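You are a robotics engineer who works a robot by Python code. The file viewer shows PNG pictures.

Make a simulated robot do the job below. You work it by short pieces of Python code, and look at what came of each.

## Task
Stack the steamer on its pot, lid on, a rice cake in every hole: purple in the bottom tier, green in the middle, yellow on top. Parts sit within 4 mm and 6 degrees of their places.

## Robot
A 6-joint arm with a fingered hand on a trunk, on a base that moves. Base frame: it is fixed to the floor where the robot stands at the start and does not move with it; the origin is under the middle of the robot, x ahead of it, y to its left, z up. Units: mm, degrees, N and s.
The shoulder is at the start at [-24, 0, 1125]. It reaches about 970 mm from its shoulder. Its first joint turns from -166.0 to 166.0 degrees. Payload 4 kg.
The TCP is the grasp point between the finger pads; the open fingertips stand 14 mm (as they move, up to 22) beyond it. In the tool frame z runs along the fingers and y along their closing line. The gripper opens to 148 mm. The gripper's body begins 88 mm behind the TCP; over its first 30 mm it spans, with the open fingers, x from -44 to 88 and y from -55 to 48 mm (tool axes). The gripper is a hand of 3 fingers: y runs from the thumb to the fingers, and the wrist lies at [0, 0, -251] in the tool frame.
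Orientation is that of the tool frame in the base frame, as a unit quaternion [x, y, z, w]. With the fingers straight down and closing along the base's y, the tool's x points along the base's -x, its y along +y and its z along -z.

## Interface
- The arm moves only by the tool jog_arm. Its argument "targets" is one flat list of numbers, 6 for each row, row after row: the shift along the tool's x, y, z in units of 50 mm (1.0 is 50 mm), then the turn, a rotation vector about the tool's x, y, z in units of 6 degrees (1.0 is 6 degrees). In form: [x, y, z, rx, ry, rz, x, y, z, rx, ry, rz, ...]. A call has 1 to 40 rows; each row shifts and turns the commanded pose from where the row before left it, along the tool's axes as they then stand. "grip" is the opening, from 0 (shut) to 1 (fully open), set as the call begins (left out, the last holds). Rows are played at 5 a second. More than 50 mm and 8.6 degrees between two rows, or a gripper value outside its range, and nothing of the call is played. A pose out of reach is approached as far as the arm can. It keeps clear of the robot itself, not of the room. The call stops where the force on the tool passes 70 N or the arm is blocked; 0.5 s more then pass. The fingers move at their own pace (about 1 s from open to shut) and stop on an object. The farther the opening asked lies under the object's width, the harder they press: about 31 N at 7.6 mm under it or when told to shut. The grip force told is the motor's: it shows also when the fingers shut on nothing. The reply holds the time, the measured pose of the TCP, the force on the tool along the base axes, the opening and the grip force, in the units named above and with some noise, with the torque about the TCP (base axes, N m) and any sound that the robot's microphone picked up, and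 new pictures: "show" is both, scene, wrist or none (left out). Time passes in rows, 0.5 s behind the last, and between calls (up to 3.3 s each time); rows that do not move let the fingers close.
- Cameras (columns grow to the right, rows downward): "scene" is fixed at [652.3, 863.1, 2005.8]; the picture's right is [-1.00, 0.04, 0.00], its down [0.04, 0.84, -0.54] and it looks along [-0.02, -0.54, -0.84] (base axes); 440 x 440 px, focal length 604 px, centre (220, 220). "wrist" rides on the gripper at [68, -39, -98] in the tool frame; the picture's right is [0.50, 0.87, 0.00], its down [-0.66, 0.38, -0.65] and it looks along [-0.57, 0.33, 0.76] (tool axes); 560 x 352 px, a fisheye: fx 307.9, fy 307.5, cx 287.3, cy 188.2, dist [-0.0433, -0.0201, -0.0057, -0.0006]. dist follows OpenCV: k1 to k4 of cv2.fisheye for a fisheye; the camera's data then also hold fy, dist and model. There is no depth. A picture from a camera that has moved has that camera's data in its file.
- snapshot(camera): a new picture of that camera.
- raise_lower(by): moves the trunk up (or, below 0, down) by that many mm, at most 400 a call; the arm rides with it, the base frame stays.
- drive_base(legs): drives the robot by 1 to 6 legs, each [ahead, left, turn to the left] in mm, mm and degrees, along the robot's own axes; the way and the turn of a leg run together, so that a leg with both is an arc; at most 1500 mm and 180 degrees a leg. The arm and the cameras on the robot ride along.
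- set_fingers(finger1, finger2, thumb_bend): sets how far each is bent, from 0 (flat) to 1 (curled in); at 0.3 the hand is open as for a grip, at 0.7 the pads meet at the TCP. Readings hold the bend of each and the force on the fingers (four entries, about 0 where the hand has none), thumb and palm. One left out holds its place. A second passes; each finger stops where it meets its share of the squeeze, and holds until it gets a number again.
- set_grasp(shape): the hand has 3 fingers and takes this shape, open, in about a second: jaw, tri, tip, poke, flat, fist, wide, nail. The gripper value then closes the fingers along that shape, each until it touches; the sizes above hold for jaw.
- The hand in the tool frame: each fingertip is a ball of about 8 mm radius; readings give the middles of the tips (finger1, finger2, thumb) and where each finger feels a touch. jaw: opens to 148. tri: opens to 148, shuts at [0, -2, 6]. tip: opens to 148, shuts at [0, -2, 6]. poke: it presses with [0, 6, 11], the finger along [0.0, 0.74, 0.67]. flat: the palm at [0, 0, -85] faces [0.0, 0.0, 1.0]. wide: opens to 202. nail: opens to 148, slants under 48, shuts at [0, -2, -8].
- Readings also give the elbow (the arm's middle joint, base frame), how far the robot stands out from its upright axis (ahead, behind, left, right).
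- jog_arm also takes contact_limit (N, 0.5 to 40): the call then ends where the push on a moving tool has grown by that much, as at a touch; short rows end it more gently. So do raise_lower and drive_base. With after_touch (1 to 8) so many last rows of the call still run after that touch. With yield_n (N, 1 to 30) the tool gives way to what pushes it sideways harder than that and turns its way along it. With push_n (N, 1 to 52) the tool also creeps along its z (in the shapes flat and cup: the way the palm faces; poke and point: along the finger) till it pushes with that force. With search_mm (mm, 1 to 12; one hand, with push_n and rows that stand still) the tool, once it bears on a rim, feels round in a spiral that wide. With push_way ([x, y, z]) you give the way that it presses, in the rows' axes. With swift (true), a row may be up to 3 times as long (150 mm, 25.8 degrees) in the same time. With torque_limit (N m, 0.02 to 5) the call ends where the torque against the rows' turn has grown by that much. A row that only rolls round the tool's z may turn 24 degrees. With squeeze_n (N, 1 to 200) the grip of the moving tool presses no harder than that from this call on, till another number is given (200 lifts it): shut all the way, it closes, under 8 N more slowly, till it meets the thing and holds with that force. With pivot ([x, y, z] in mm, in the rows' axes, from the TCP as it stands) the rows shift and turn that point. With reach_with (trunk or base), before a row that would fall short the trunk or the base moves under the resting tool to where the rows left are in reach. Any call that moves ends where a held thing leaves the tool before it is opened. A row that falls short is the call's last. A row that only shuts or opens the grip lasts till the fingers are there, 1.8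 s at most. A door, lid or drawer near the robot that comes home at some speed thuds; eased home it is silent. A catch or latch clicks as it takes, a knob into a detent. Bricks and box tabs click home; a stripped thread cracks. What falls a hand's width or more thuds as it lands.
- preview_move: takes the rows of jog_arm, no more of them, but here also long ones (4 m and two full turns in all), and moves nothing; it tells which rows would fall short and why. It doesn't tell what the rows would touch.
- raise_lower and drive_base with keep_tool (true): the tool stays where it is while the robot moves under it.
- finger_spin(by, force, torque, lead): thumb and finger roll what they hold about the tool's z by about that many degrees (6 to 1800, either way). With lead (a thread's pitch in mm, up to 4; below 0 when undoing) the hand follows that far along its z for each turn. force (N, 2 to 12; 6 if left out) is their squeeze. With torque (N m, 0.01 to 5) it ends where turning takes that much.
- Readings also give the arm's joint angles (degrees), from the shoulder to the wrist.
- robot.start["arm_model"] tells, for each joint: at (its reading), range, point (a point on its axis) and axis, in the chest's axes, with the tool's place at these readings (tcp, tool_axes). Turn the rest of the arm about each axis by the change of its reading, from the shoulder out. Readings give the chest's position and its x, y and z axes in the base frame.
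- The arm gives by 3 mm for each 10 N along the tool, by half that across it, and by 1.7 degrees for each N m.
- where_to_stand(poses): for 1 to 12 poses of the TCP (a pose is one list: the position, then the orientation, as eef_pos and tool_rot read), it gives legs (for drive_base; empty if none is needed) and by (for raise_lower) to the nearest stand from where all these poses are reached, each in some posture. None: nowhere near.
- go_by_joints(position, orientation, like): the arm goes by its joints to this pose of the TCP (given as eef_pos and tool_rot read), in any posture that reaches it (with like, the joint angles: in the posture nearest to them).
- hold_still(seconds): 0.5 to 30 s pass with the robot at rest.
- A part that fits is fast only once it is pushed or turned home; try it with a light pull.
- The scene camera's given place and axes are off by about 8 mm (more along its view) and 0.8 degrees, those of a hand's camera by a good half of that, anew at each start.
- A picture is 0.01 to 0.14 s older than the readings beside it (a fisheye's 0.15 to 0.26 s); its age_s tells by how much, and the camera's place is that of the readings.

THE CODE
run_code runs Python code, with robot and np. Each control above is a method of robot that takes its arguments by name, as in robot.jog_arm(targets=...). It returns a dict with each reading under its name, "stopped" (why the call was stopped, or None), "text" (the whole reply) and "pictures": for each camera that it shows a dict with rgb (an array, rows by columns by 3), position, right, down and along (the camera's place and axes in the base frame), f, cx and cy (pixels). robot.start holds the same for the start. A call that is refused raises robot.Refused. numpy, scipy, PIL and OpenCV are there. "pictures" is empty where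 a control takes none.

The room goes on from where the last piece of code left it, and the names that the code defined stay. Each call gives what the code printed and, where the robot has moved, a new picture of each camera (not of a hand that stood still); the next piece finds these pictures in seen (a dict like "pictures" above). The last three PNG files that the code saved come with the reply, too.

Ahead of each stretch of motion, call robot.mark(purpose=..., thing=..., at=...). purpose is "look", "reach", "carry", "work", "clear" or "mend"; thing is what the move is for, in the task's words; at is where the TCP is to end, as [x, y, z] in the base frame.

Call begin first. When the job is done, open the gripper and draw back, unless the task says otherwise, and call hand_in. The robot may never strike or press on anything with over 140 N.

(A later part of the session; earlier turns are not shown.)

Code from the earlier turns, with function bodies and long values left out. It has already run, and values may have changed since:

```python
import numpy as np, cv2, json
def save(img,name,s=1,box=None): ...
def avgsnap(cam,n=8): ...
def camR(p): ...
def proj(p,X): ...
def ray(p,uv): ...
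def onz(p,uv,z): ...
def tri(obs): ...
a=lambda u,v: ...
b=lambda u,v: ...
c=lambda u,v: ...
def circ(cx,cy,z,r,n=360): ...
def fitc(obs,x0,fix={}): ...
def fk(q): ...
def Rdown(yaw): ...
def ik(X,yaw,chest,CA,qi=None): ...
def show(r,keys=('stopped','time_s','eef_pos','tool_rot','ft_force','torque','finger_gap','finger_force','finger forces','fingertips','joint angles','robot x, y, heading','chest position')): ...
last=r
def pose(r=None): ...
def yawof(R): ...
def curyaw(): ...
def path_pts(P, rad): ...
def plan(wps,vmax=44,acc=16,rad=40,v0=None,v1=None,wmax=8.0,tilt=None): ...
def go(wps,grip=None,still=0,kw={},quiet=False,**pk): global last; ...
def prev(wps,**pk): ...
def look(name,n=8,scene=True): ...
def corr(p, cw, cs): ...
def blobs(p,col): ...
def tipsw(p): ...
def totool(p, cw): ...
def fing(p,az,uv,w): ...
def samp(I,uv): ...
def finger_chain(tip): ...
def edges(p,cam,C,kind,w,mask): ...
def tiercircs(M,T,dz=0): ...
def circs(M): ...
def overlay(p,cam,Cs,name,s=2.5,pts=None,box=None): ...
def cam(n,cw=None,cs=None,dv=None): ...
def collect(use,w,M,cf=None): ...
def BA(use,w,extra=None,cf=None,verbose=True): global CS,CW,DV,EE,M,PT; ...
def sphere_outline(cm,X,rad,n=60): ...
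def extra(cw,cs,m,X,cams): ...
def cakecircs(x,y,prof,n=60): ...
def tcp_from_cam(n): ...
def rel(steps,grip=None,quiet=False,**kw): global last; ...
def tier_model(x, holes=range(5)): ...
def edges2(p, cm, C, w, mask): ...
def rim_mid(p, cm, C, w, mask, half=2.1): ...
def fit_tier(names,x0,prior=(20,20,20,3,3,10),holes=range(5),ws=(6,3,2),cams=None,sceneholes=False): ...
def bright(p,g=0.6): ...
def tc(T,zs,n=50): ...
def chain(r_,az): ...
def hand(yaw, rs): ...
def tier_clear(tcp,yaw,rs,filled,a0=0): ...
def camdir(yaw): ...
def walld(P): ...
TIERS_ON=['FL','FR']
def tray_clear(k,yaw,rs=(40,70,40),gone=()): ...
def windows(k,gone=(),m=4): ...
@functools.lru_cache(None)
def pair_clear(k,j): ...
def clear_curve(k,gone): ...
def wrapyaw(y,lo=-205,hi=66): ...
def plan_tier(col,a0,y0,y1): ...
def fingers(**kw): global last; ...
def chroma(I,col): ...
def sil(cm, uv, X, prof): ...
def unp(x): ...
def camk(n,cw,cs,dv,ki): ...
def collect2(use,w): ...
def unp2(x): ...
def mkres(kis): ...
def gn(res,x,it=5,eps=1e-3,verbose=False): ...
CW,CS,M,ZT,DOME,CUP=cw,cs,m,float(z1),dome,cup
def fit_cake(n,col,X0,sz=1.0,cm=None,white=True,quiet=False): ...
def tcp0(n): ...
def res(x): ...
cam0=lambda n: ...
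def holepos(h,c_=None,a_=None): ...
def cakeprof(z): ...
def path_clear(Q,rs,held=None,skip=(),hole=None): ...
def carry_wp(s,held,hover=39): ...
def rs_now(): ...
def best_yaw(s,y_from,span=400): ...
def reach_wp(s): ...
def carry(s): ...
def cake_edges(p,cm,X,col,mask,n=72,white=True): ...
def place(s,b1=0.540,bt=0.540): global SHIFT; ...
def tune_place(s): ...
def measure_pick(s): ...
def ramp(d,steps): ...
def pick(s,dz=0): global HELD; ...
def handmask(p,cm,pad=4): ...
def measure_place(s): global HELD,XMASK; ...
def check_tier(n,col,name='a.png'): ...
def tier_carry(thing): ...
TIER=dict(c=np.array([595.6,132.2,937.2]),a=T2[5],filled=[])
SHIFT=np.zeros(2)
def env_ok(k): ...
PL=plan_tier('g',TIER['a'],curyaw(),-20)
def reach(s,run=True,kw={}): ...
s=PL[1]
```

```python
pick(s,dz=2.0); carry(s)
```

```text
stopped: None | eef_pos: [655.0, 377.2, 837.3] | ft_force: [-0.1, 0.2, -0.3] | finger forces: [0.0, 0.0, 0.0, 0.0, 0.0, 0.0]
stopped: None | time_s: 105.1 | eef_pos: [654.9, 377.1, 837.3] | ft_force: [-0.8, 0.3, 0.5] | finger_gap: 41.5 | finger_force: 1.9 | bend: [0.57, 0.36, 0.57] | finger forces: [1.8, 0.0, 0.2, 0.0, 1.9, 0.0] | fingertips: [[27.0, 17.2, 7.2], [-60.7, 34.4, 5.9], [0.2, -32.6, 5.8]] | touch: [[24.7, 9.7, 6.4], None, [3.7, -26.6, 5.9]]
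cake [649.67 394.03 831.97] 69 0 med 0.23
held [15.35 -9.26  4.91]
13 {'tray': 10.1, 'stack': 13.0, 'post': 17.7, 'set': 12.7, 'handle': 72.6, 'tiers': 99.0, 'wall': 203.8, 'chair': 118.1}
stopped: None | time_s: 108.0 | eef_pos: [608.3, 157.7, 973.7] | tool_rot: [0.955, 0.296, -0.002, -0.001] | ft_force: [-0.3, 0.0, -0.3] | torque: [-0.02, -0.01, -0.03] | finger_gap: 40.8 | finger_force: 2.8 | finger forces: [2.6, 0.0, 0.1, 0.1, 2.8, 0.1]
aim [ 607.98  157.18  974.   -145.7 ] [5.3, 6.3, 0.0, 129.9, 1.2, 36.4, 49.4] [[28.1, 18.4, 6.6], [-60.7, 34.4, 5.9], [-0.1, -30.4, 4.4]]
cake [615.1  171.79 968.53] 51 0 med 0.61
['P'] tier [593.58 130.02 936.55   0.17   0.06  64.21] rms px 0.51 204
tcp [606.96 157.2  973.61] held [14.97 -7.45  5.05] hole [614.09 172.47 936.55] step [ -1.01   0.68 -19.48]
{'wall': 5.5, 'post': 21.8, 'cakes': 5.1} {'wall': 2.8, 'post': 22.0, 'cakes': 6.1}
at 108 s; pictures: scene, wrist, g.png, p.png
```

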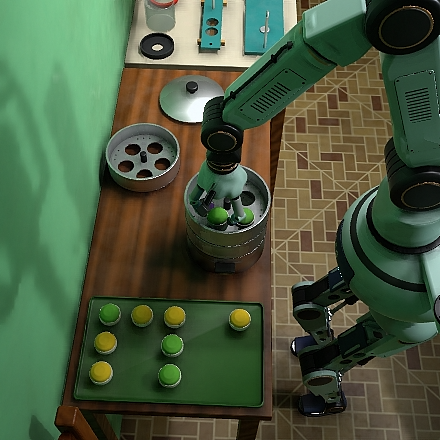

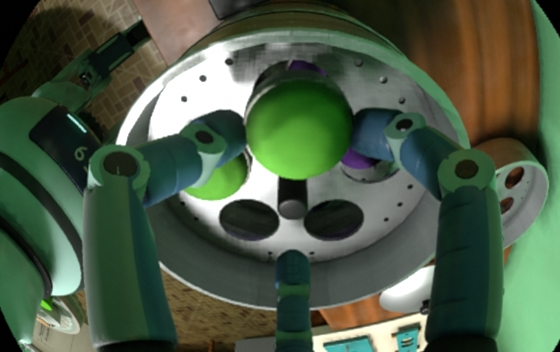

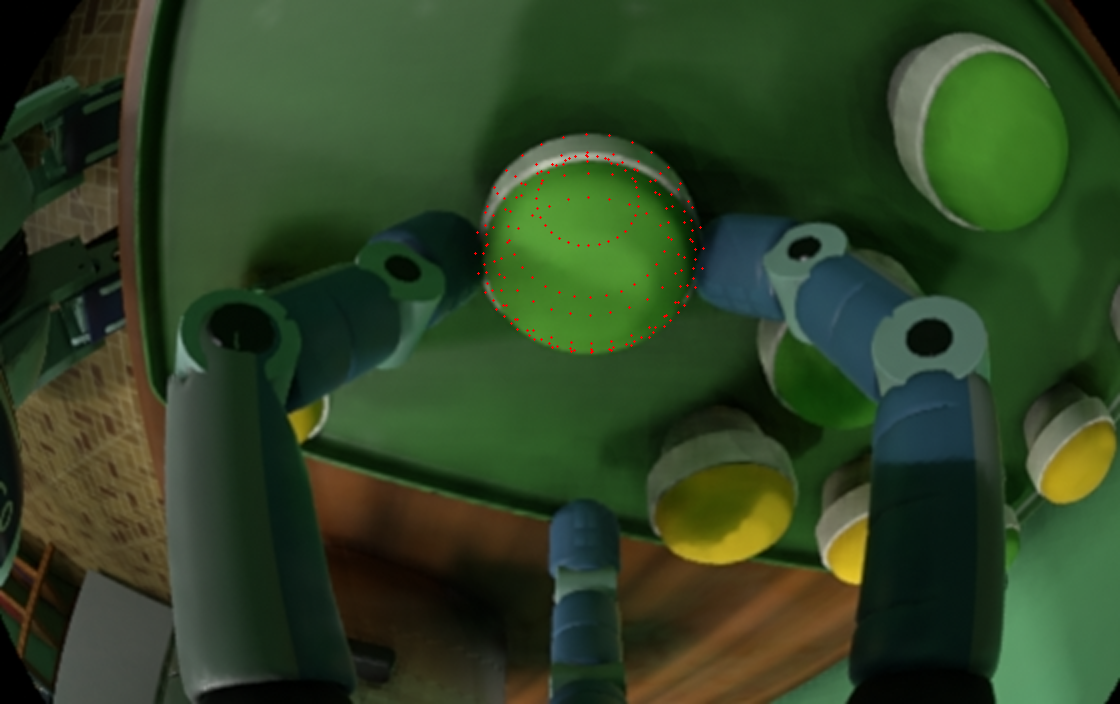

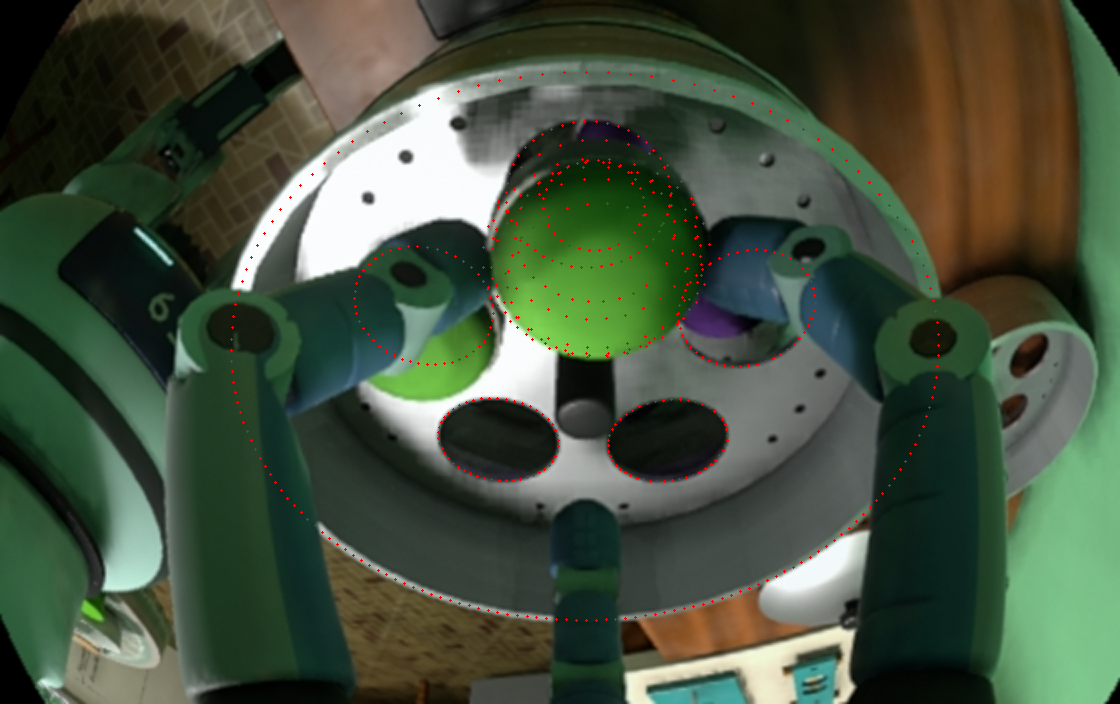

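```python
s['d'][2]=-20.5; place(s)
assert 8.5<s['off'][2]<15 and np.hypot(*s['off'][:2])<3
TIER['c']=np.array([594.6,130.6,937.0])
s=PL[2]; tune_place(s); s['yaw']=-153; d=reach(s)
```

```text
stopped: stopped in row 7: the force on the tool changed by as much as was asked; the commanded pose now lies on the row's line, as far along as the tool got | eef_pos: [606.5, 158.0, 956.3] | ft_force: [0.3, -1.1, 0.5] | finger forces: [1.5, 0.0, 0.0, 0.0, 1.1, 0.0] | fingertips: [[26.8, 16.5, 5.6], [-60.7, 34.4, 5.9], [-0.5, -33.3, 6.8]]
['Q'] tier [594.77 130.16 938.76   0.3    0.11  64.1 ] rms px 0.56 175
before release, cake from hole [-0.58  1.67 12.25]
stopped: None | time_s: 110.8 | eef_pos: [606.4, 158.1, 956.3] | ft_force: [0.9, 0.6, 0.4] | finger_gap: 50.7 | finger_force: 0.0 | bend: [0.54, 0.36, 0.54] | finger forces: [0.1, 0.0, 0.1, 0.1, 0.0, 0.0] | fingertips: [[31.8, 19.9, 7.4], [-60.7, 34.4, 5.9], [0.2, -37.7, 5.8]]
['R'] tier [594.58 130.43 938.81   0.3    0.08  64.19] rms px 0.66 182
after release, cake from hole [-0.56  1.35 11.29]
shift [-0.37  0.18]
place yaw -181.7 -> -172.7 {'wall': 10.1, 'post': 36.6, 'cakes': 7.2}
{'k': (0, 4), 'yaw': -153, 'h': 2, 'pyaw': np.float64(-172.7), 'inside': False, 'clear': 14.2, 'pyaw0': np.float64(-181.7)} 13 {'tray': 17.6, 'stack': 3.6, 'post': 22.8, 'set': 0.9, 'handle': 74.5, 'tiers': 99.0, 'wall': 9.6, 'chair': 155.7}
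every row is in reach
stopped: None | time_s: 113.8 | eef_pos: [840.1, 299.3, 854.1] | tool_rot: [0.972, 0.235, 0.001, 0.001] | ft_force: [-0.2, 0.2, -0.5] | torque: [0.0, 0.01, 0.01] | finger_gap: 50.2 | finger_force: 0.1 | finger forces: [0.0, 0.0, 0.1, 0.0, 0.0, 0.0]
aim [ 837.62  299.25  853.42 -153.  ] [-10.6, 46.5, 0.0, 79.6, -2.1, 46.4, 74.8] [[31.8, 19.9, 7.4], [-60.7, 34.4, 5.9], [0.2, -37.9, 6.2]]
cake [847.36 315.22 829.02] 88 2 med 0.3
tcp [840.43 298.86 854.05] step [ -3.47   0.45 -19.53] cake vs map [-0.61  0.03]
at 114 s; pictures: scene, wrist, r.png, h.png
```

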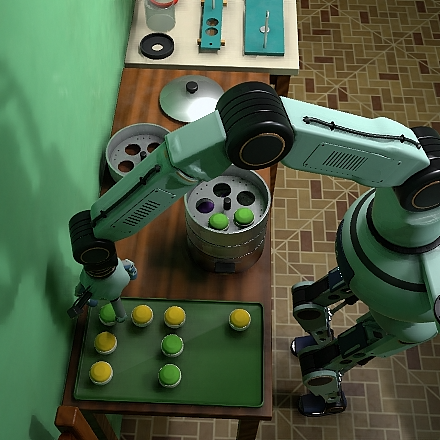

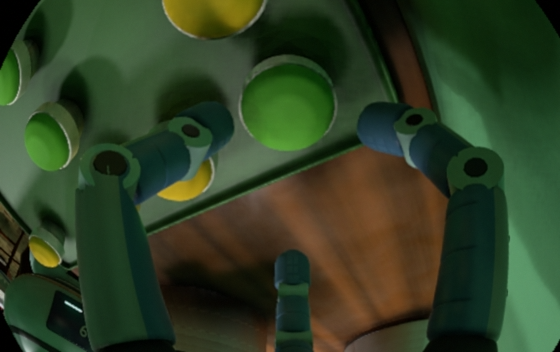

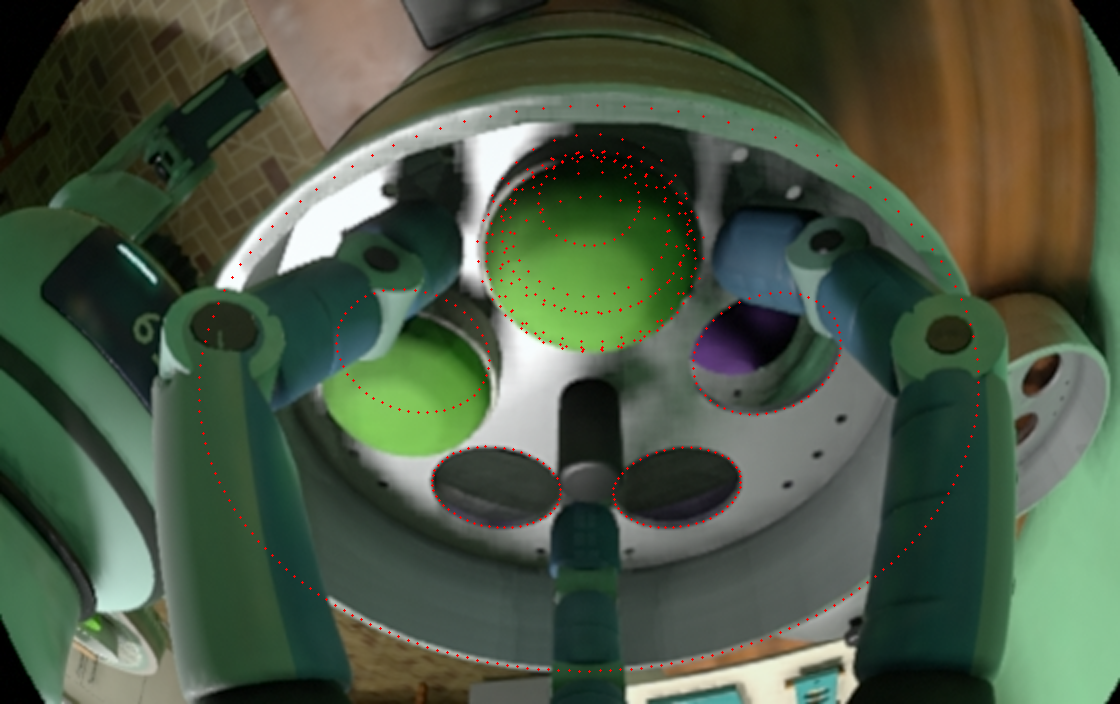

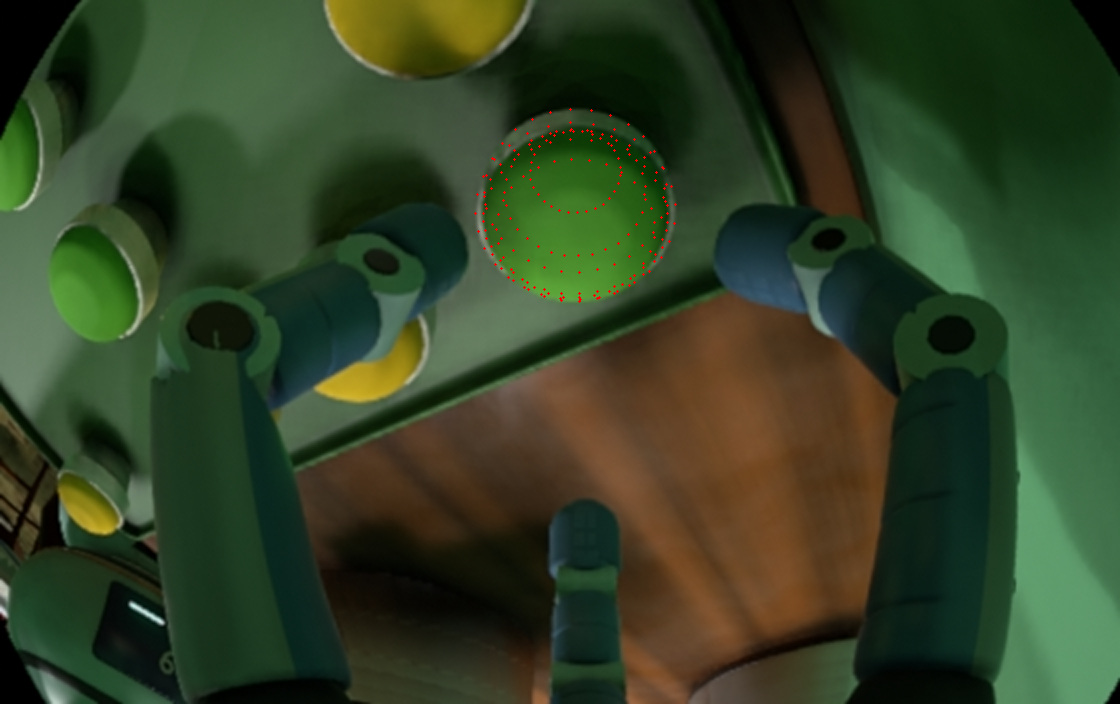

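```python
pick(s,dz=1.5); carry(s)
```

```text
stopped: None | eef_pos: [835.7, 297.2, 836.6] | ft_force: [-0.2, -0.1, -0.3] | finger forces: [0.0, 0.1, 0.0, 0.0, 0.0, 0.0]
stopped: None | time_s: 116.1 | eef_pos: [835.6, 297.3, 836.8] | ft_force: [0.2, -0.6, -0.7] | finger_gap: 41.3 | finger_force: 1.9 | bend: [0.57, 0.36, 0.58] | finger forces: [2.1, 0.1, 0.0, 0.1, 2.2, 0.0] | fingertips: [[28.3, 17.4, 6.8], [-60.7, 34.4, 5.9], [-0.3, -31.9, 6.0]] | touch: [[25.3, 11.1, 6.6], None, [4.2, -27.3, 7.0]]
cake [845.19 315.84 831.67] 64 0 med 0.29
held [17.16 -9.85  4.54]
16 {'tray': 10.5, 'stack': 12.9, 'post': 17.6, 'set': 13.5, 'handle': 108.7, 'tiers': 99.0, 'wall': 12.7, 'chair': 157.5}
stopped: None | time_s: 119.6 | eef_pos: [536.1, 96.7, 970.5] | tool_rot: [0.998, 0.061, -0.001, -0.001] | ft_force: [0.4, -0.5, -1.4] | torque: [0.0, 0.01, 0.0] | finger_gap: 40.8 | finger_force: 2.4 | finger forces: [2.2, 0.1, 0.0, 0.0, 2.2, 0.0]
aim [ 537.32   96.3   974.   -172.7 ] [18.6, -0.1, 0.0, 140.4, 4.7, 32.8, 60.6] [[28.3, 17.4, 6.8], [-60.7, 34.4, 5.9], [-0.3, -31.9, 6.0]]
cake [551.6  109.49 967.07] 66 0 med 0.57
['P'] tier [593.77 130.26 935.26  -0.16  -0.06  64.06] rms px 0.51 130
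tcp [535.1   97.83 970.75] held [17.78 -9.6   3.64] hole [552.16 108.08 935.26] step [  0.57  -1.41 -19.31]
{'wall': 9.5, 'post': 37.2, 'cakes': 10.9} {'wall': 8.5, 'post': 37.5, 'cakes': 8.4}
at 120 s; pictures: scene, wrist, g.png, p.png
```

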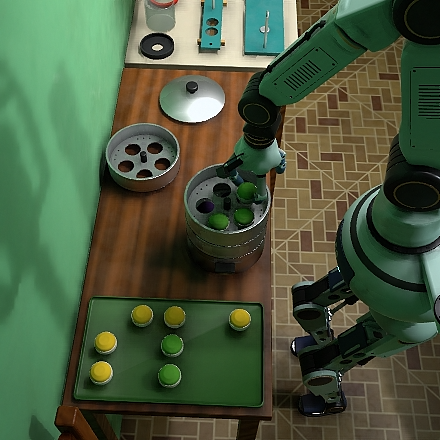

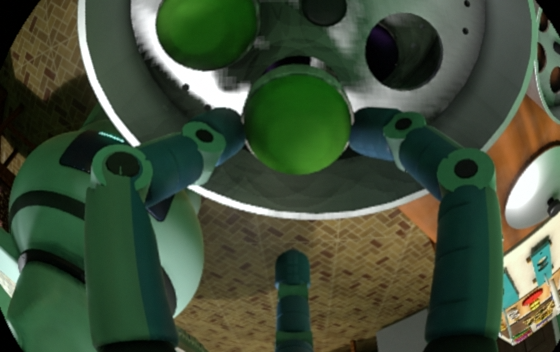

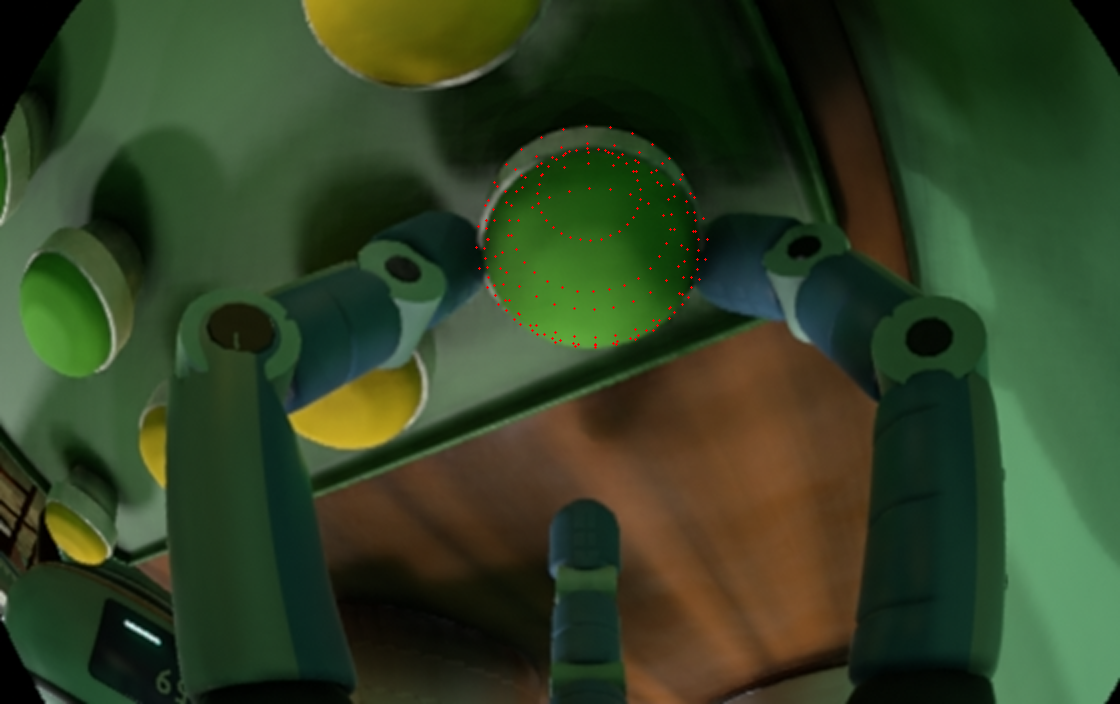

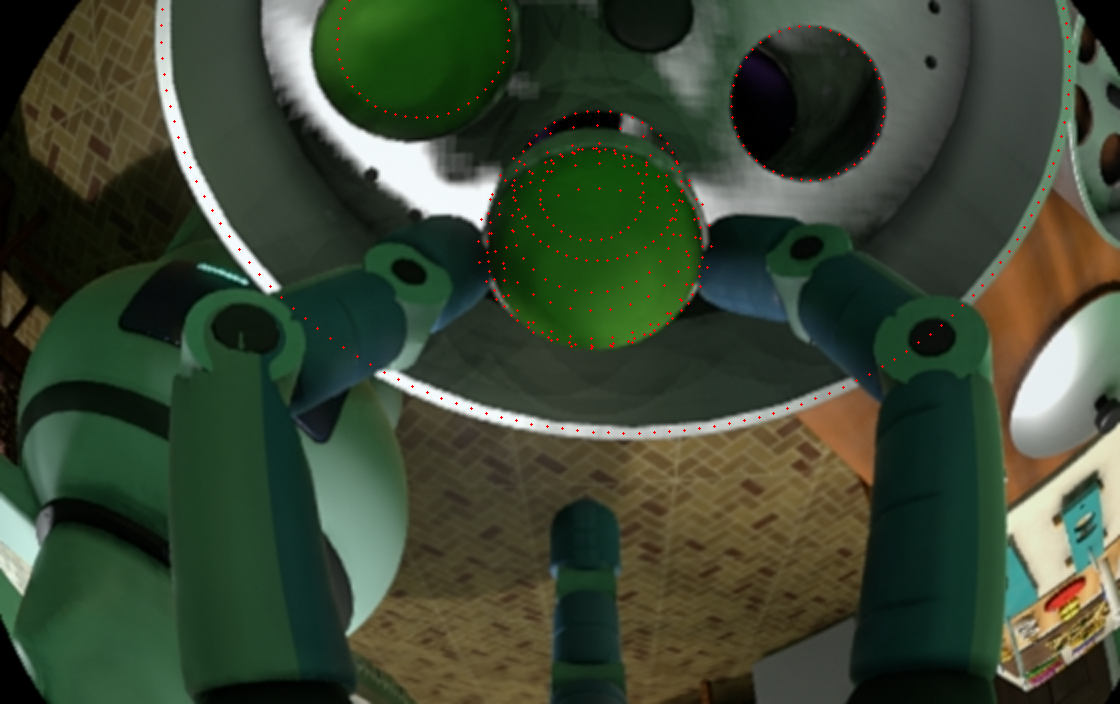

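```python
s['d'][2]=-18.5; place(s)
assert 8.5<s['off'][2]<15 and np.hypot(*s['off'][:2])<3
TIER['c']=np.array([594.4,130.5,937.0]); TIER['a']=64.15
s=PL[3]; tune_place(s); best_yaw(s,curyaw()); d=reach(s); pick(s,dz=1.5); carry(s)
```

```text
stopped: stopped in row 7: the force on the tool changed by as much as was asked; the commanded pose now lies on the row's line, as far along as the tool got | eef_pos: [537.3, 97.6, 955.9] | ft_force: [0.4, -0.2, 0.3] | finger forces: [2.4, 0.0, 0.1, 0.0, 1.8, 0.0] | fingertips: [[27.3, 15.6, 5.1], [-60.7, 34.4, 5.9], [-0.7, -32.8, 6.1]]
['Q'] tier [592.81 129.81 938.42  -0.32  -0.18  64.58] rms px 0.54 110
before release, cake from hole [ 0.05  1.68 13.44]
stopped: None | time_s: 122.6 | eef_pos: [537.4, 97.6, 955.9] | ft_force: [-0.5, 0.3, -0.6] | finger_gap: 49.8 | finger_force: 0.1 | bend: [0.54, 0.36, 0.54] | finger forces: [0.0, 0.0, 0.0, 0.0, 0.0, 0.0] | fingertips: [[32.0, 19.4, 5.7], [-60.7, 34.4, 5.9], [-0.4, -37.1, 6.6]]
['R'] tier [592.45 129.64 938.33  -0.31  -0.5   65.11] rms px 0.48 102
after release, cake from hole [ 0.9   1.22 12.5 ]
shift [ 0.35 -0.46]
place yaw -109.7 -> -100.7 {'wall': 10.0, 'post': 36.5, 'cakes': 7.3}
{'k': (1, 2), 'yaw': -173, 'h': 3, 'pyaw': np.float64(-100.7), 'inside': False, 'clear': 10.0, 'pyaw0': np.float64(-109.7)} 15 {'tray': 19.2, 'stack': 9.7, 'post': 35.8, 'set': 1.4, 'handle': 80.4, 'tiers': 99.0, 'wall': 133.6, 'chair': 95.9}
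every row is in reach
stopped: None | time_s: 125.9 | eef_pos: [700.9, 378.9, 853.0] | tool_rot: [0.998, 0.061, 0.0, 0.0] | ft_force: [1.0, 0.2, 0.5] | torque: [-0.05, -0.01, 0.02] | finger_gap: 49.6 | finger_force: 0.1 | finger forces: [0.0, 0.0, 0.0, 0.0, 0.1, 0.1]
aim [ 701.85  377.97  853.42 -173.  ] [-22.7, 34.8, 0.0, 106.7, -5.3, 31.5, 110.1] [[32.0, 19.4, 5.7], [-60.7, 34.4, 5.9], [-0.4, -37.1, 6.6]]
cake [717.34 388.71 827.15] 89 7 med 0.3
tcp [700.82 377.6  852.47] step [  1.26  -0.21 -19.83] cake vs map [ 0.32 -0.7 ]
stopped: None | eef_pos: [702.9, 378.3, 836.1] | ft_force: [0.1, -0.1, 0.0] | finger forces: [0.0, 0.0, 0.0, 0.1, 0.0, 0.1]
stopped: None | time_s: 128.3 | eef_pos: [702.9, 378.4, 836.3] | ft_force: [0.0, -0.2, -0.7] | finger_gap: 41.1 | finger_force: 2.7 | bend: [0.57, 0.36, 0.58] | finger forces: [3.0, 0.0, 0.0, 0.0, 3.0, 0.0] | fingertips: [[27.2, 17.0, 6.9], [-60.7, 34.4, 5.9], [0.2, -32.1, 5.8]] | touch: [[24.2, 11.7, 7.3], None, [3.2, -26.1, 7.6]]
cake [715.73 387.44 832.06] 67 0 med 0.35
held [14.45 -8.54  3.98]
16 {'tray': 13.3, 'stack': 15.0, 'post': 18.2, 'set': 13.5, 'handle': 80.0, 'tiers': 99.0, 'wall': 132.5, 'chair': 95.5}
stopped: None | time_s: 131.8 | eef_pos: [607.1, 67.0, 971.4] | tool_rot: [0.77, 0.639, -0.001, 0.0] | ft_force: [0.3, -0.4, 0.1] | torque: [-0.01, 0.02, 0.01] | finger_gap: 40.7 | finger_force: 3.3 | finger forces: [2.9, 0.1, 0.0, 0.0, 2.8, 0.0]
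aim [ 608.42   68.31  974.   -100.7 ] [19.4, 8.9, 0.0, 126.6, 4.0, 37.3, -11.8] [[27.3, 17.6, 6.8], [-60.7, 34.4, 5.9], [0.2, -31.1, 4.5]]
cake [603.14  82.74 969.73] 68 0 med 0.51
['P'] tier [594.16 130.19 934.92  -0.05  -0.17  64.38] rms px 0.55 139
tcp [607.81  66.76 972.52] held [14.84 -7.57  2.75] hole [602.66  83.81 934.92] step [ -0.48   1.07 -22.31]
{'wall': 11.4, 'post': 34.0, 'cakes': 7.6} {'wall': 10.1, 'post': 34.5, 'cakes': 4.8}
at 132 s; pictures: scene, wrist, h.png, g.png, p.png
```

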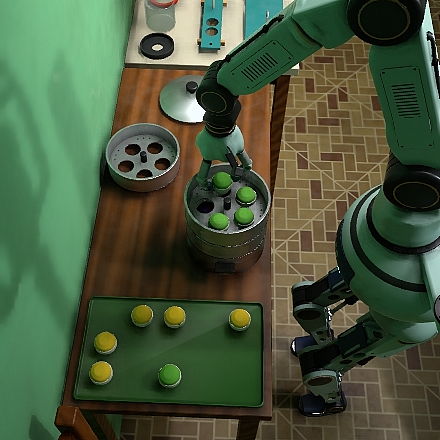

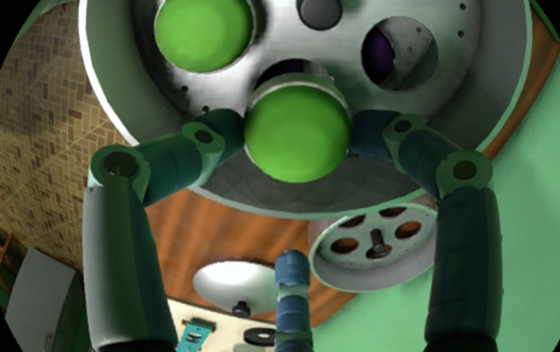

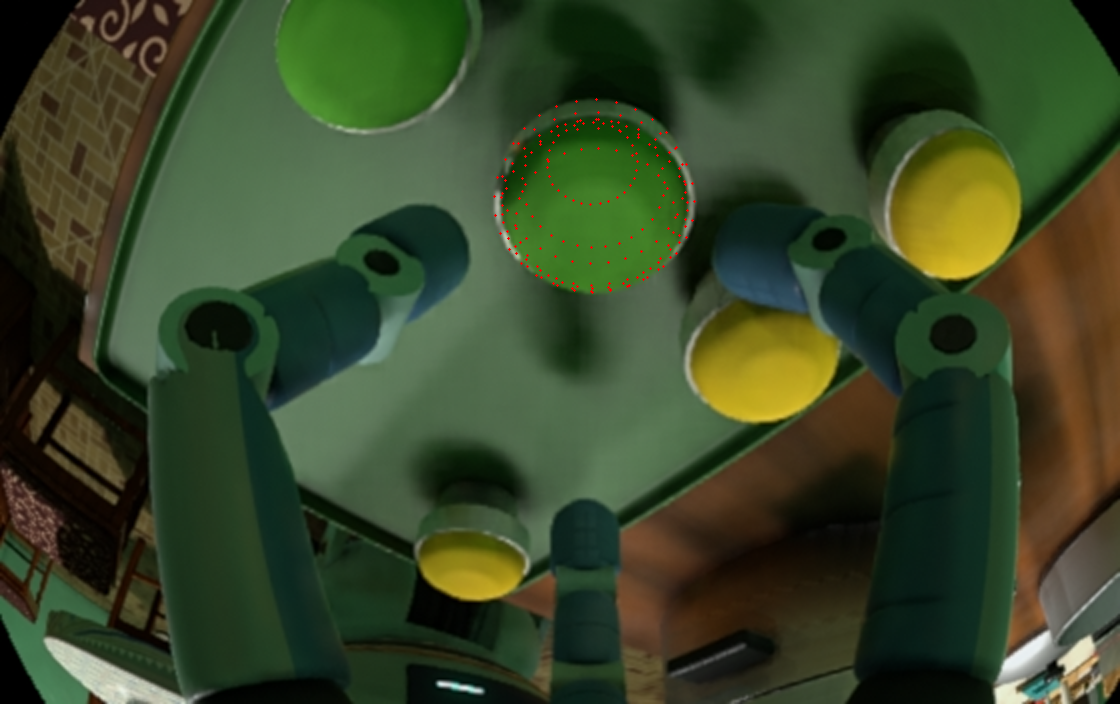

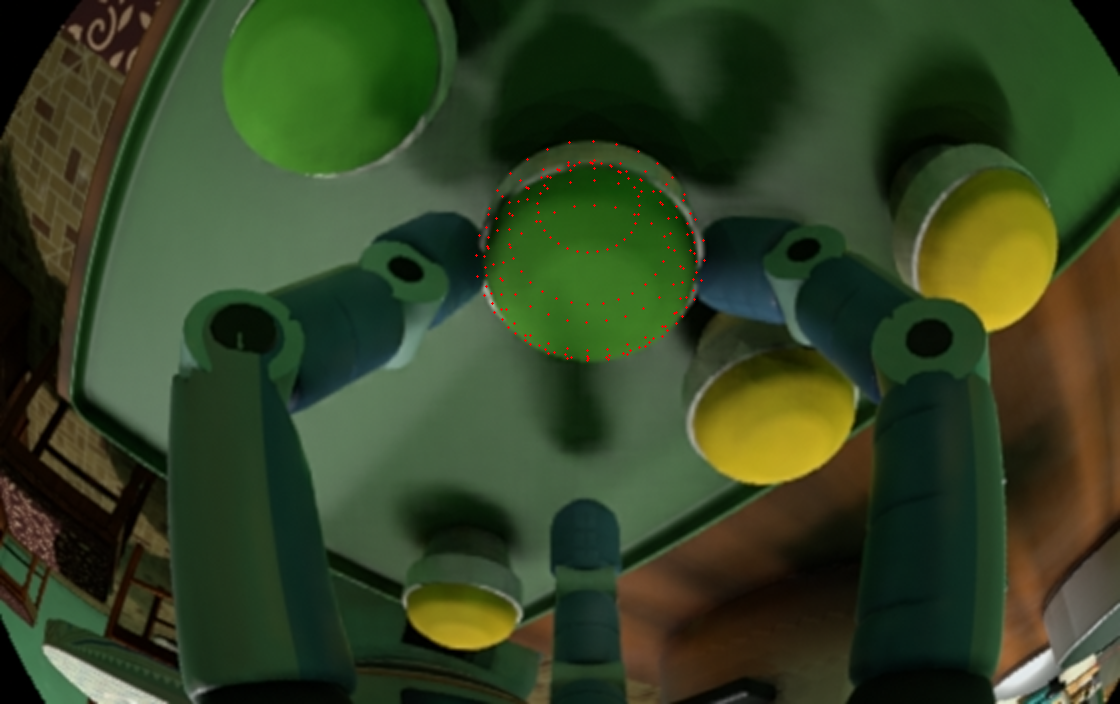

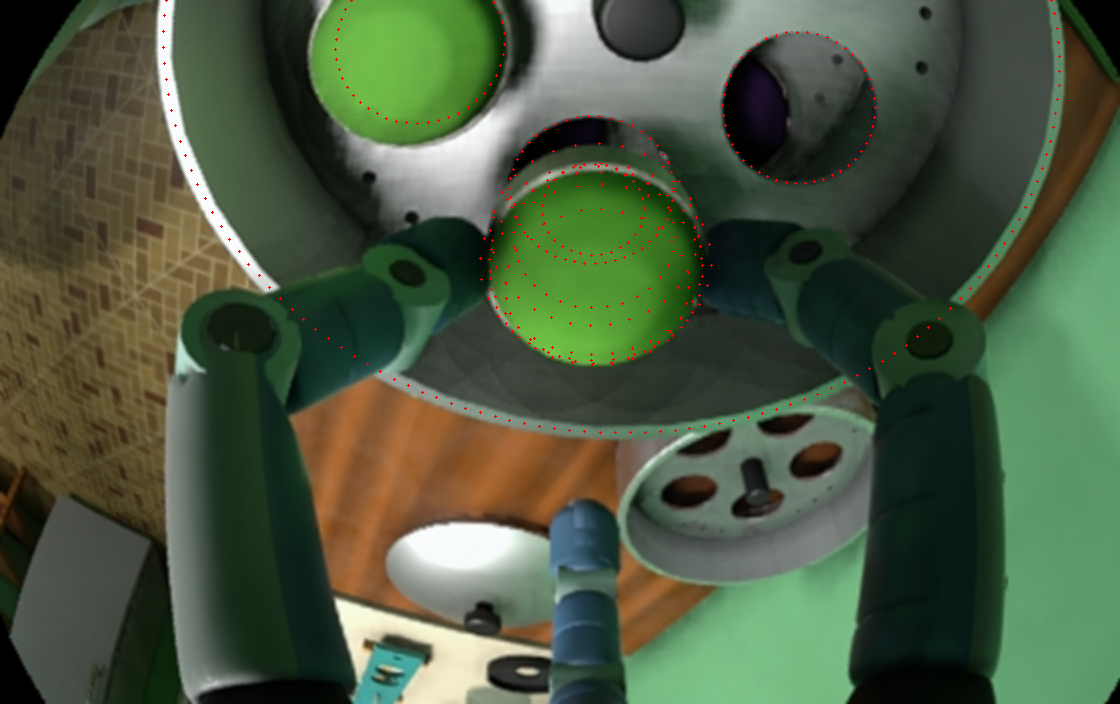

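```python
s['d'][2]=-20.0; place(s)
assert 8.5<s['off'][2]<15 and np.hypot(*s['off'][:2])<3
TIER['a']=64.25
s=PL[4]; tune_place(s); best_yaw(s,curyaw()); d=reach(s); pick(s,dz=1.8); carry(s)
```

```text
stopped: stopped in row 7: the force on the tool changed by as much as was asked; the commanded pose now lies on the row's line, as far along as the tool got | eef_pos: [607.9, 69.2, 956.6] | ft_force: [-0.6, 0.0, 0.2] | finger forces: [3.6, 0.1, 0.0, 0.0, 2.2, 0.1] | fingertips: [[26.3, 17.1, 6.6], [-60.7, 34.4, 5.9], [-0.1, -32.9, 7.0]]
['Q'] tier [595.   129.4  938.03   0.13  -0.49  64.69] rms px 0.6 103
before release, cake from hole [-1.97  1.   13.9 ]
stopped: None | time_s: 134.9 | eef_pos: [607.9, 69.2, 956.6] | ft_force: [0.3, -0.3, 0.1] | finger_gap: 49.9 | finger_force: 0.0 | bend: [0.54, 0.36, 0.54] | finger forces: [0.1, 0.0, 0.0, 0.0, 0.0, 0.0] | fingertips: [[32.3, 19.0, 5.9], [-60.7, 34.4, 5.9], [-0.2, -37.7, 5.3]]
['R'] tier [595.46 128.66 937.71   0.56  -0.51  65.67] rms px 0.45 95
after release, cake from hole [-1.9   1.41 12.36]
shift [-0.08 -0.03]
place yaw -37.7 -> -37.7 {'wall': 15.4, 'post': 41.6, 'cakes': 2.1}
{'k': (2, 2), 'yaw': -98, 'h': 4, 'pyaw': np.float64(-37.7), 'inside': False, 'clear': 25.1, 'pyaw0': np.float64(-37.7)} 16 {'tray': 29.3, 'stack': 11.7, 'post': 34.1, 'set': 2.2, 'handle': 120.5, 'tiers': 99.0, 'wall': 135.4, 'chair': 51.0}
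every row is in reach
stopped: None | time_s: 138.4 | eef_pos: [728.3, 435.7, 853.5] | tool_rot: [0.757, 0.653, 0.002, -0.001] | ft_force: [-0.1, -0.2, 0.5] | torque: [0.01, 0.02, -0.01] | finger_gap: 50.2 | finger_force: 0.1 | finger forces: [0.0, 0.0, 0.0, 0.1, 0.1, 0.0]
aim [728.54 435.04 853.42 -98.  ] [-27.0, 40.0, 0.0, 95.5, -5.2, 37.8, 39.4] [[32.3, 19.0, 5.9], [-60.7, 34.4, 5.9], [-0.2, -37.7, 5.3]]
cake [723.15 450.32 829.31] 83 35 med 0.29
tcp [729.44 433.96 853.58] step [  0.73  -1.29 -18.76] cake vs map [ 1.72 -2.33]
stopped: None | eef_pos: [730.0, 434.1, 836.2] | ft_force: [-0.2, -0.5, 0.2] | finger forces: [0.0, 0.1, 0.1, 0.0, 0.1, 0.0]
stopped: None | time_s: 140.8 | eef_pos: [729.9, 434.1, 836.5] | ft_force: [-0.1, -0.1, -0.3] | finger_gap: 41.1 | finger_force: 2.7 | bend: [0.57, 0.36, 0.57] | finger forces: [2.5, 0.0, 0.0, 0.0, 2.5, 0.1] | fingertips: [[27.4, 17.2, 7.1], [-60.7, 34.4, 5.9], [-0.5, -32.1, 5.5]] | touch: [[23.8, 11.0, 6.6], None, [3.1, -26.9, 7.2]]
cake [721.67 449.33 831.01] 69 0 med 0.29
held [15.7  -9.34  4.22]
15 {'tray': 24.0, 'stack': 14.9, 'post': 17.9, 'set': 13.3, 'handle': 97.0, 'tiers': 99.0, 'wall': 133.9, 'chair': 51.9}
stopped: None | time_s: 144.3 | eef_pos: [660.9, 120.9, 973.7] | tool_rot: [0.323, 0.946, -0.005, -0.001] | ft_force: [0.5, 0.2, 0.2] | torque: [0.02, 0.01, 0.04] | finger_gap: 40.7 | finger_force: 2.8 | finger forces: [3.0, 0.0, 0.1, 0.0, 2.9, 0.0]
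aim [659.25 121.93 974.   -37.7 ] [9.5, 12.9, 0.0, 119.1, 1.3, 40.8, -62.7] [[26.4, 17.2, 7.2], [-60.7, 34.4, 5.9], [-0.5, -31.2, 6.3]]
cake [641.81 124.46 972.36] 67 0 med 0.51
['P'] tier [595.05 131.42 938.61  -0.02  -0.04  64.31] rms px 0.26 85
tcp [659.89 121.02 975.59] held [16.39 -8.35  3.3 ] hole [641.77 125.11 938.61] step [ -0.03   0.64 -21.25]
{'wall': 15.5, 'post': 40.2, 'cakes': 4.4} {'wall': 14.6, 'post': 40.9, 'cakes': 1.2}
at 144 s; pictures: scene, wrist, h.png, g.png, p.png
```

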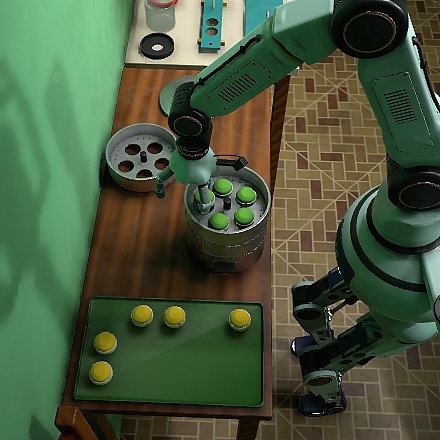

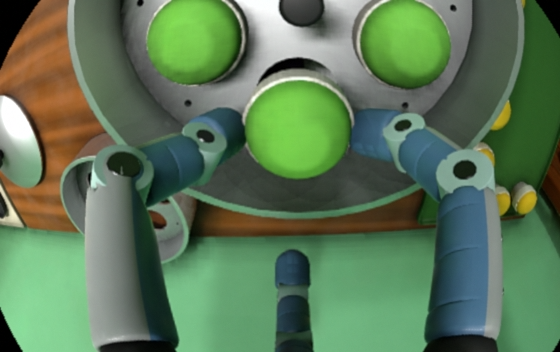

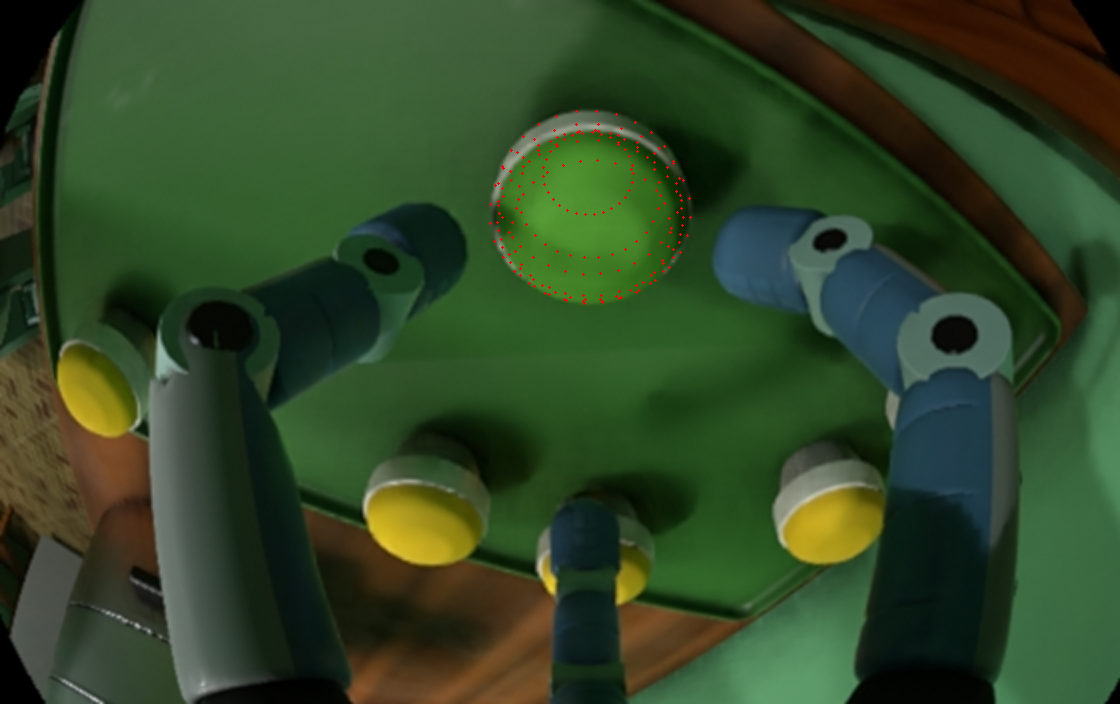

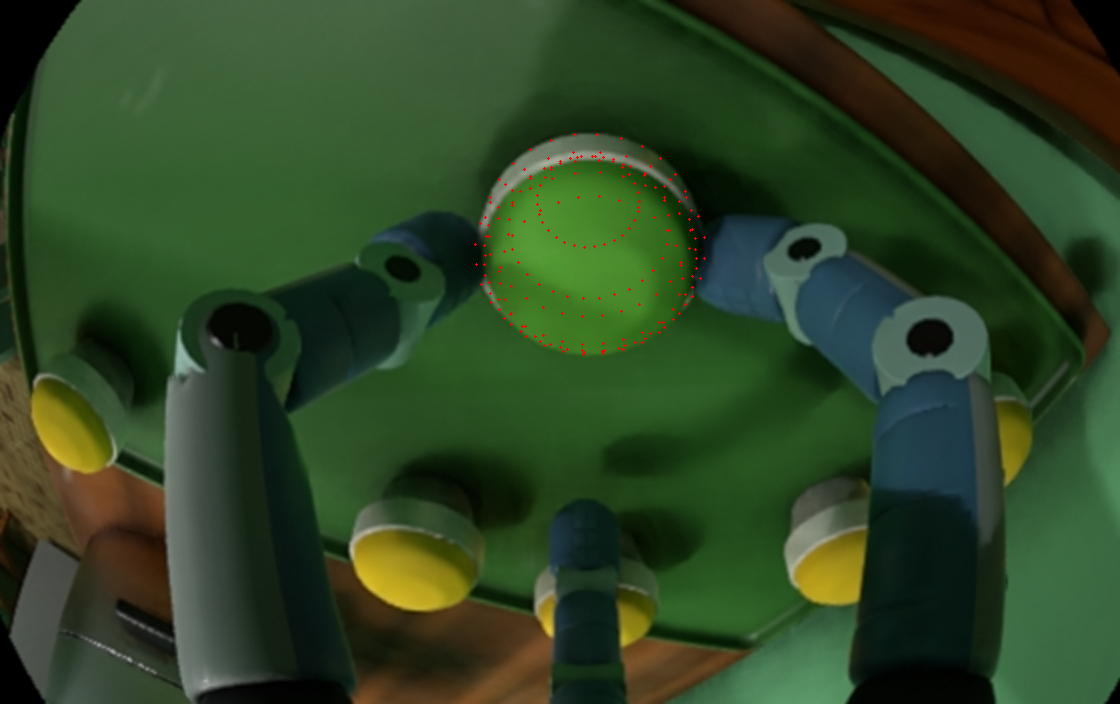

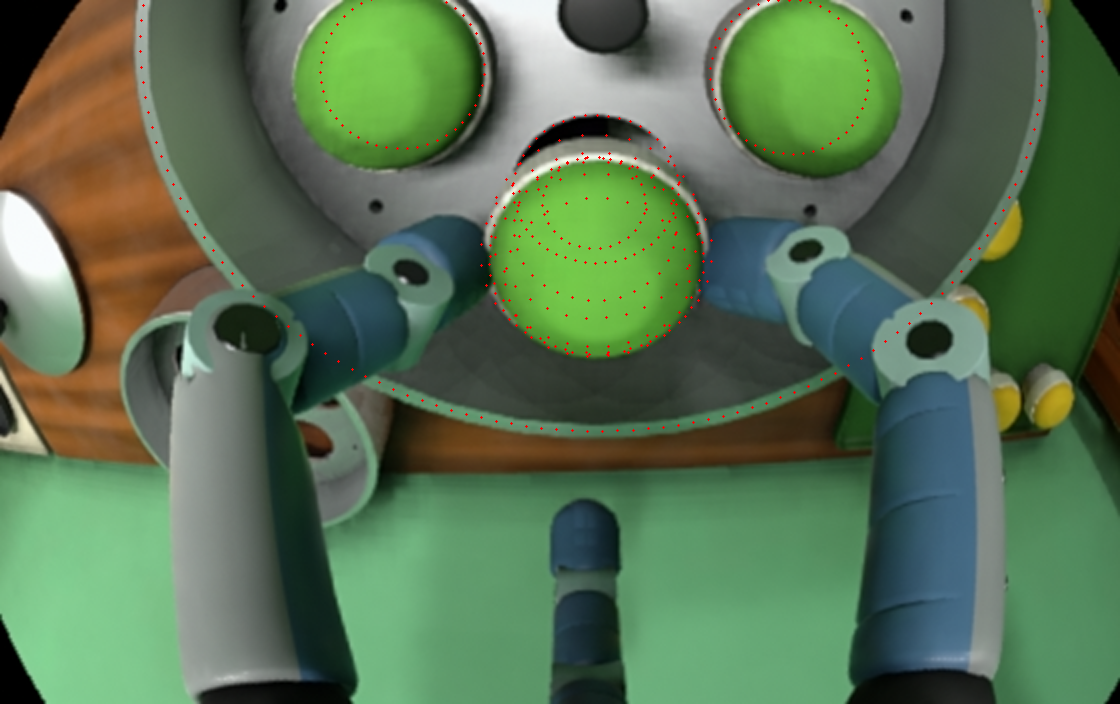

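```python
s['d'][2]=-20.8; place(s,0.543,0.546)
assert 8.5<s['off'][2]<15 and np.hypot(*s['off'][:2])<3
p0=pose()[0]+np.r_[SHIFT,0]; y0=curyaw()
robot.mark(purpose='clear',thing='green rice cake',at=[p0[0],p0[1],1008])
go([[p0[0],p0[1],p0[2]+6,y0],[p0[0],p0[1],1008,y0]],rad=0,v0=9,acc=12,v1=14)
u=np.array([M['FRx'],M['FRy']])-p0[:2]
wp=[[p0[0]+0.45*u[0],p0[1]+0.45*u[1],1008,y0],[M['FRx'],M['FRy'],925,y0],[M['FRx'],M['FRy'],839,y0]]; pk=dict(rad=[(60,60),(70,45)],v0=14,v1=3,acc=12)
TIERS_ON.remove('FR'); rows,Q=plan(wp,**pk); pc=path_clear(Q,(38,45,38)); print(pc); prev(wp,**pk); assert min(pc.values())>8
robot.mark(purpose='reach',thing='top tier of the steamer',at=wp[-1][:3])
go(wp,grip=0.24,still=1,**pk); print(last['fingertips'])
w=look('A',6); t,R=tcp0('A'); Tm=fit_tier(['A'],[M['FRx'],M['FRy'],M['zf'],0,0,M['FRa']],cams={'A':cam0('A')},prior=(5,5,2,.2,.2,2)); print('tcp',t,'post from tcp',Tm[:3]-t)
overlay(w,cam0('A'),list(tier_model(Tm).values())+[circ(Tm[0],Tm[1],Tm[2]+27,7.3,30)],'c.png',2)
check_tier('SA','g')
```

```text
stopped: stopped in row 7: the force on the tool changed by as much as was asked; the commanded pose now lies on the row's line, as far along as the tool got | eef_pos: [662.1, 122.2, 954.8] | ft_force: [0.3, 0.7, -0.1] | finger forces: [1.4, 0.0, 0.0, 0.0, 0.9, 0.1] | fingertips: [[27.6, 16.4, 7.2], [-60.7, 34.4, 5.9], [-0.2, -34.7, 5.3]]
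['Q'] tier [595.9  131.68 938.1   -0.08   0.09  64.25] rms px 0.24 68
before release, cake from hole [ 0.29 -0.8  13.63]
stopped: None | time_s: 147.2 | eef_pos: [662.1, 122.0, 954.9] | ft_force: [-1.2, -0.1, -0.8] | finger_gap: 49.6 | finger_force: 0.0 | bend: [0.54, 0.36, 0.54] | finger forces: [0.0, 0.0, 0.1, 0.0, 0.0, 0.0] | fingertips: [[31.6, 18.8, 6.0], [-60.7, 34.4, 5.9], [0.6, -37.5, 5.7]]
['R'] tier [595.98 131.73 938.26  -0.19   0.18  64.25] rms px 0.27 67
after release, cake from hole [-0.47 -1.36 12.33]
shift [-0.09 -0.64]
stopped: None | time_s: 148.4 | eef_pos: [660.3, 120.6, 1009.1] | tool_rot: [0.319, 0.948, 0.002, 0.001] | ft_force: [0.4, 0.2, -0.5] | torque: [0.0, 0.02, 0.03] | finger_gap: 50.1 | finger_force: 0.0 | finger forces: [0.1, 0.0, 0.1, 0.0, 0.0, 0.0]
{'tray': 99.0, 'stack': 17.3, 'post': 55.2, 'set': 37.0, 'handle': 136.2, 'tiers': 99.0, 'wall': 24.0, 'chair': 364.2}
12 every row is in reach
fingertips at the last pose, as now bent (base frame): [[773.0, -66.0, 832.0], [856.0, -110.0, 832.0], [763.0, -130.0, 832.0]]
stopped: None | time_s: 151.3 | eef_pos: [787.3, -100.2, 837.8] | tool_rot: [0.323, 0.946, 0.001, 0.001] | ft_force: [-1.1, 0.0, -0.3] | torque: [-0.02, 0.03, 0.01] | finger_gap: 35.2 | finger_force: 0.1 | finger forces: [0.1, 0.0, 0.0, 0.0, 0.0, 0.0]
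[[22.3, 12.9, 6.3], [-22.4, 12.9, 6.8], [-0.3, -25.8, 5.5]]
['A'] tier [787.63 -99.78 820.11   0.31   1.55  20.18] rms px 0.73 200
tcp [787.83 -99.73 839.25] post from tcp [ -0.21  -0.05 -19.14]
['SA'] tier [594.97 131.82 937.    -0.02  -0.43  64.25] rms px 0.22 165
0 [-0.51  1.02]; 1 [ 0.6  -0.59]; 2 [0.02 0.2 ]; 3 [-1.04  0.52]; 4 [-0.23 -0.89];
at 151 s; pictures: scene, wrist, r.png, c.png, a.png
```

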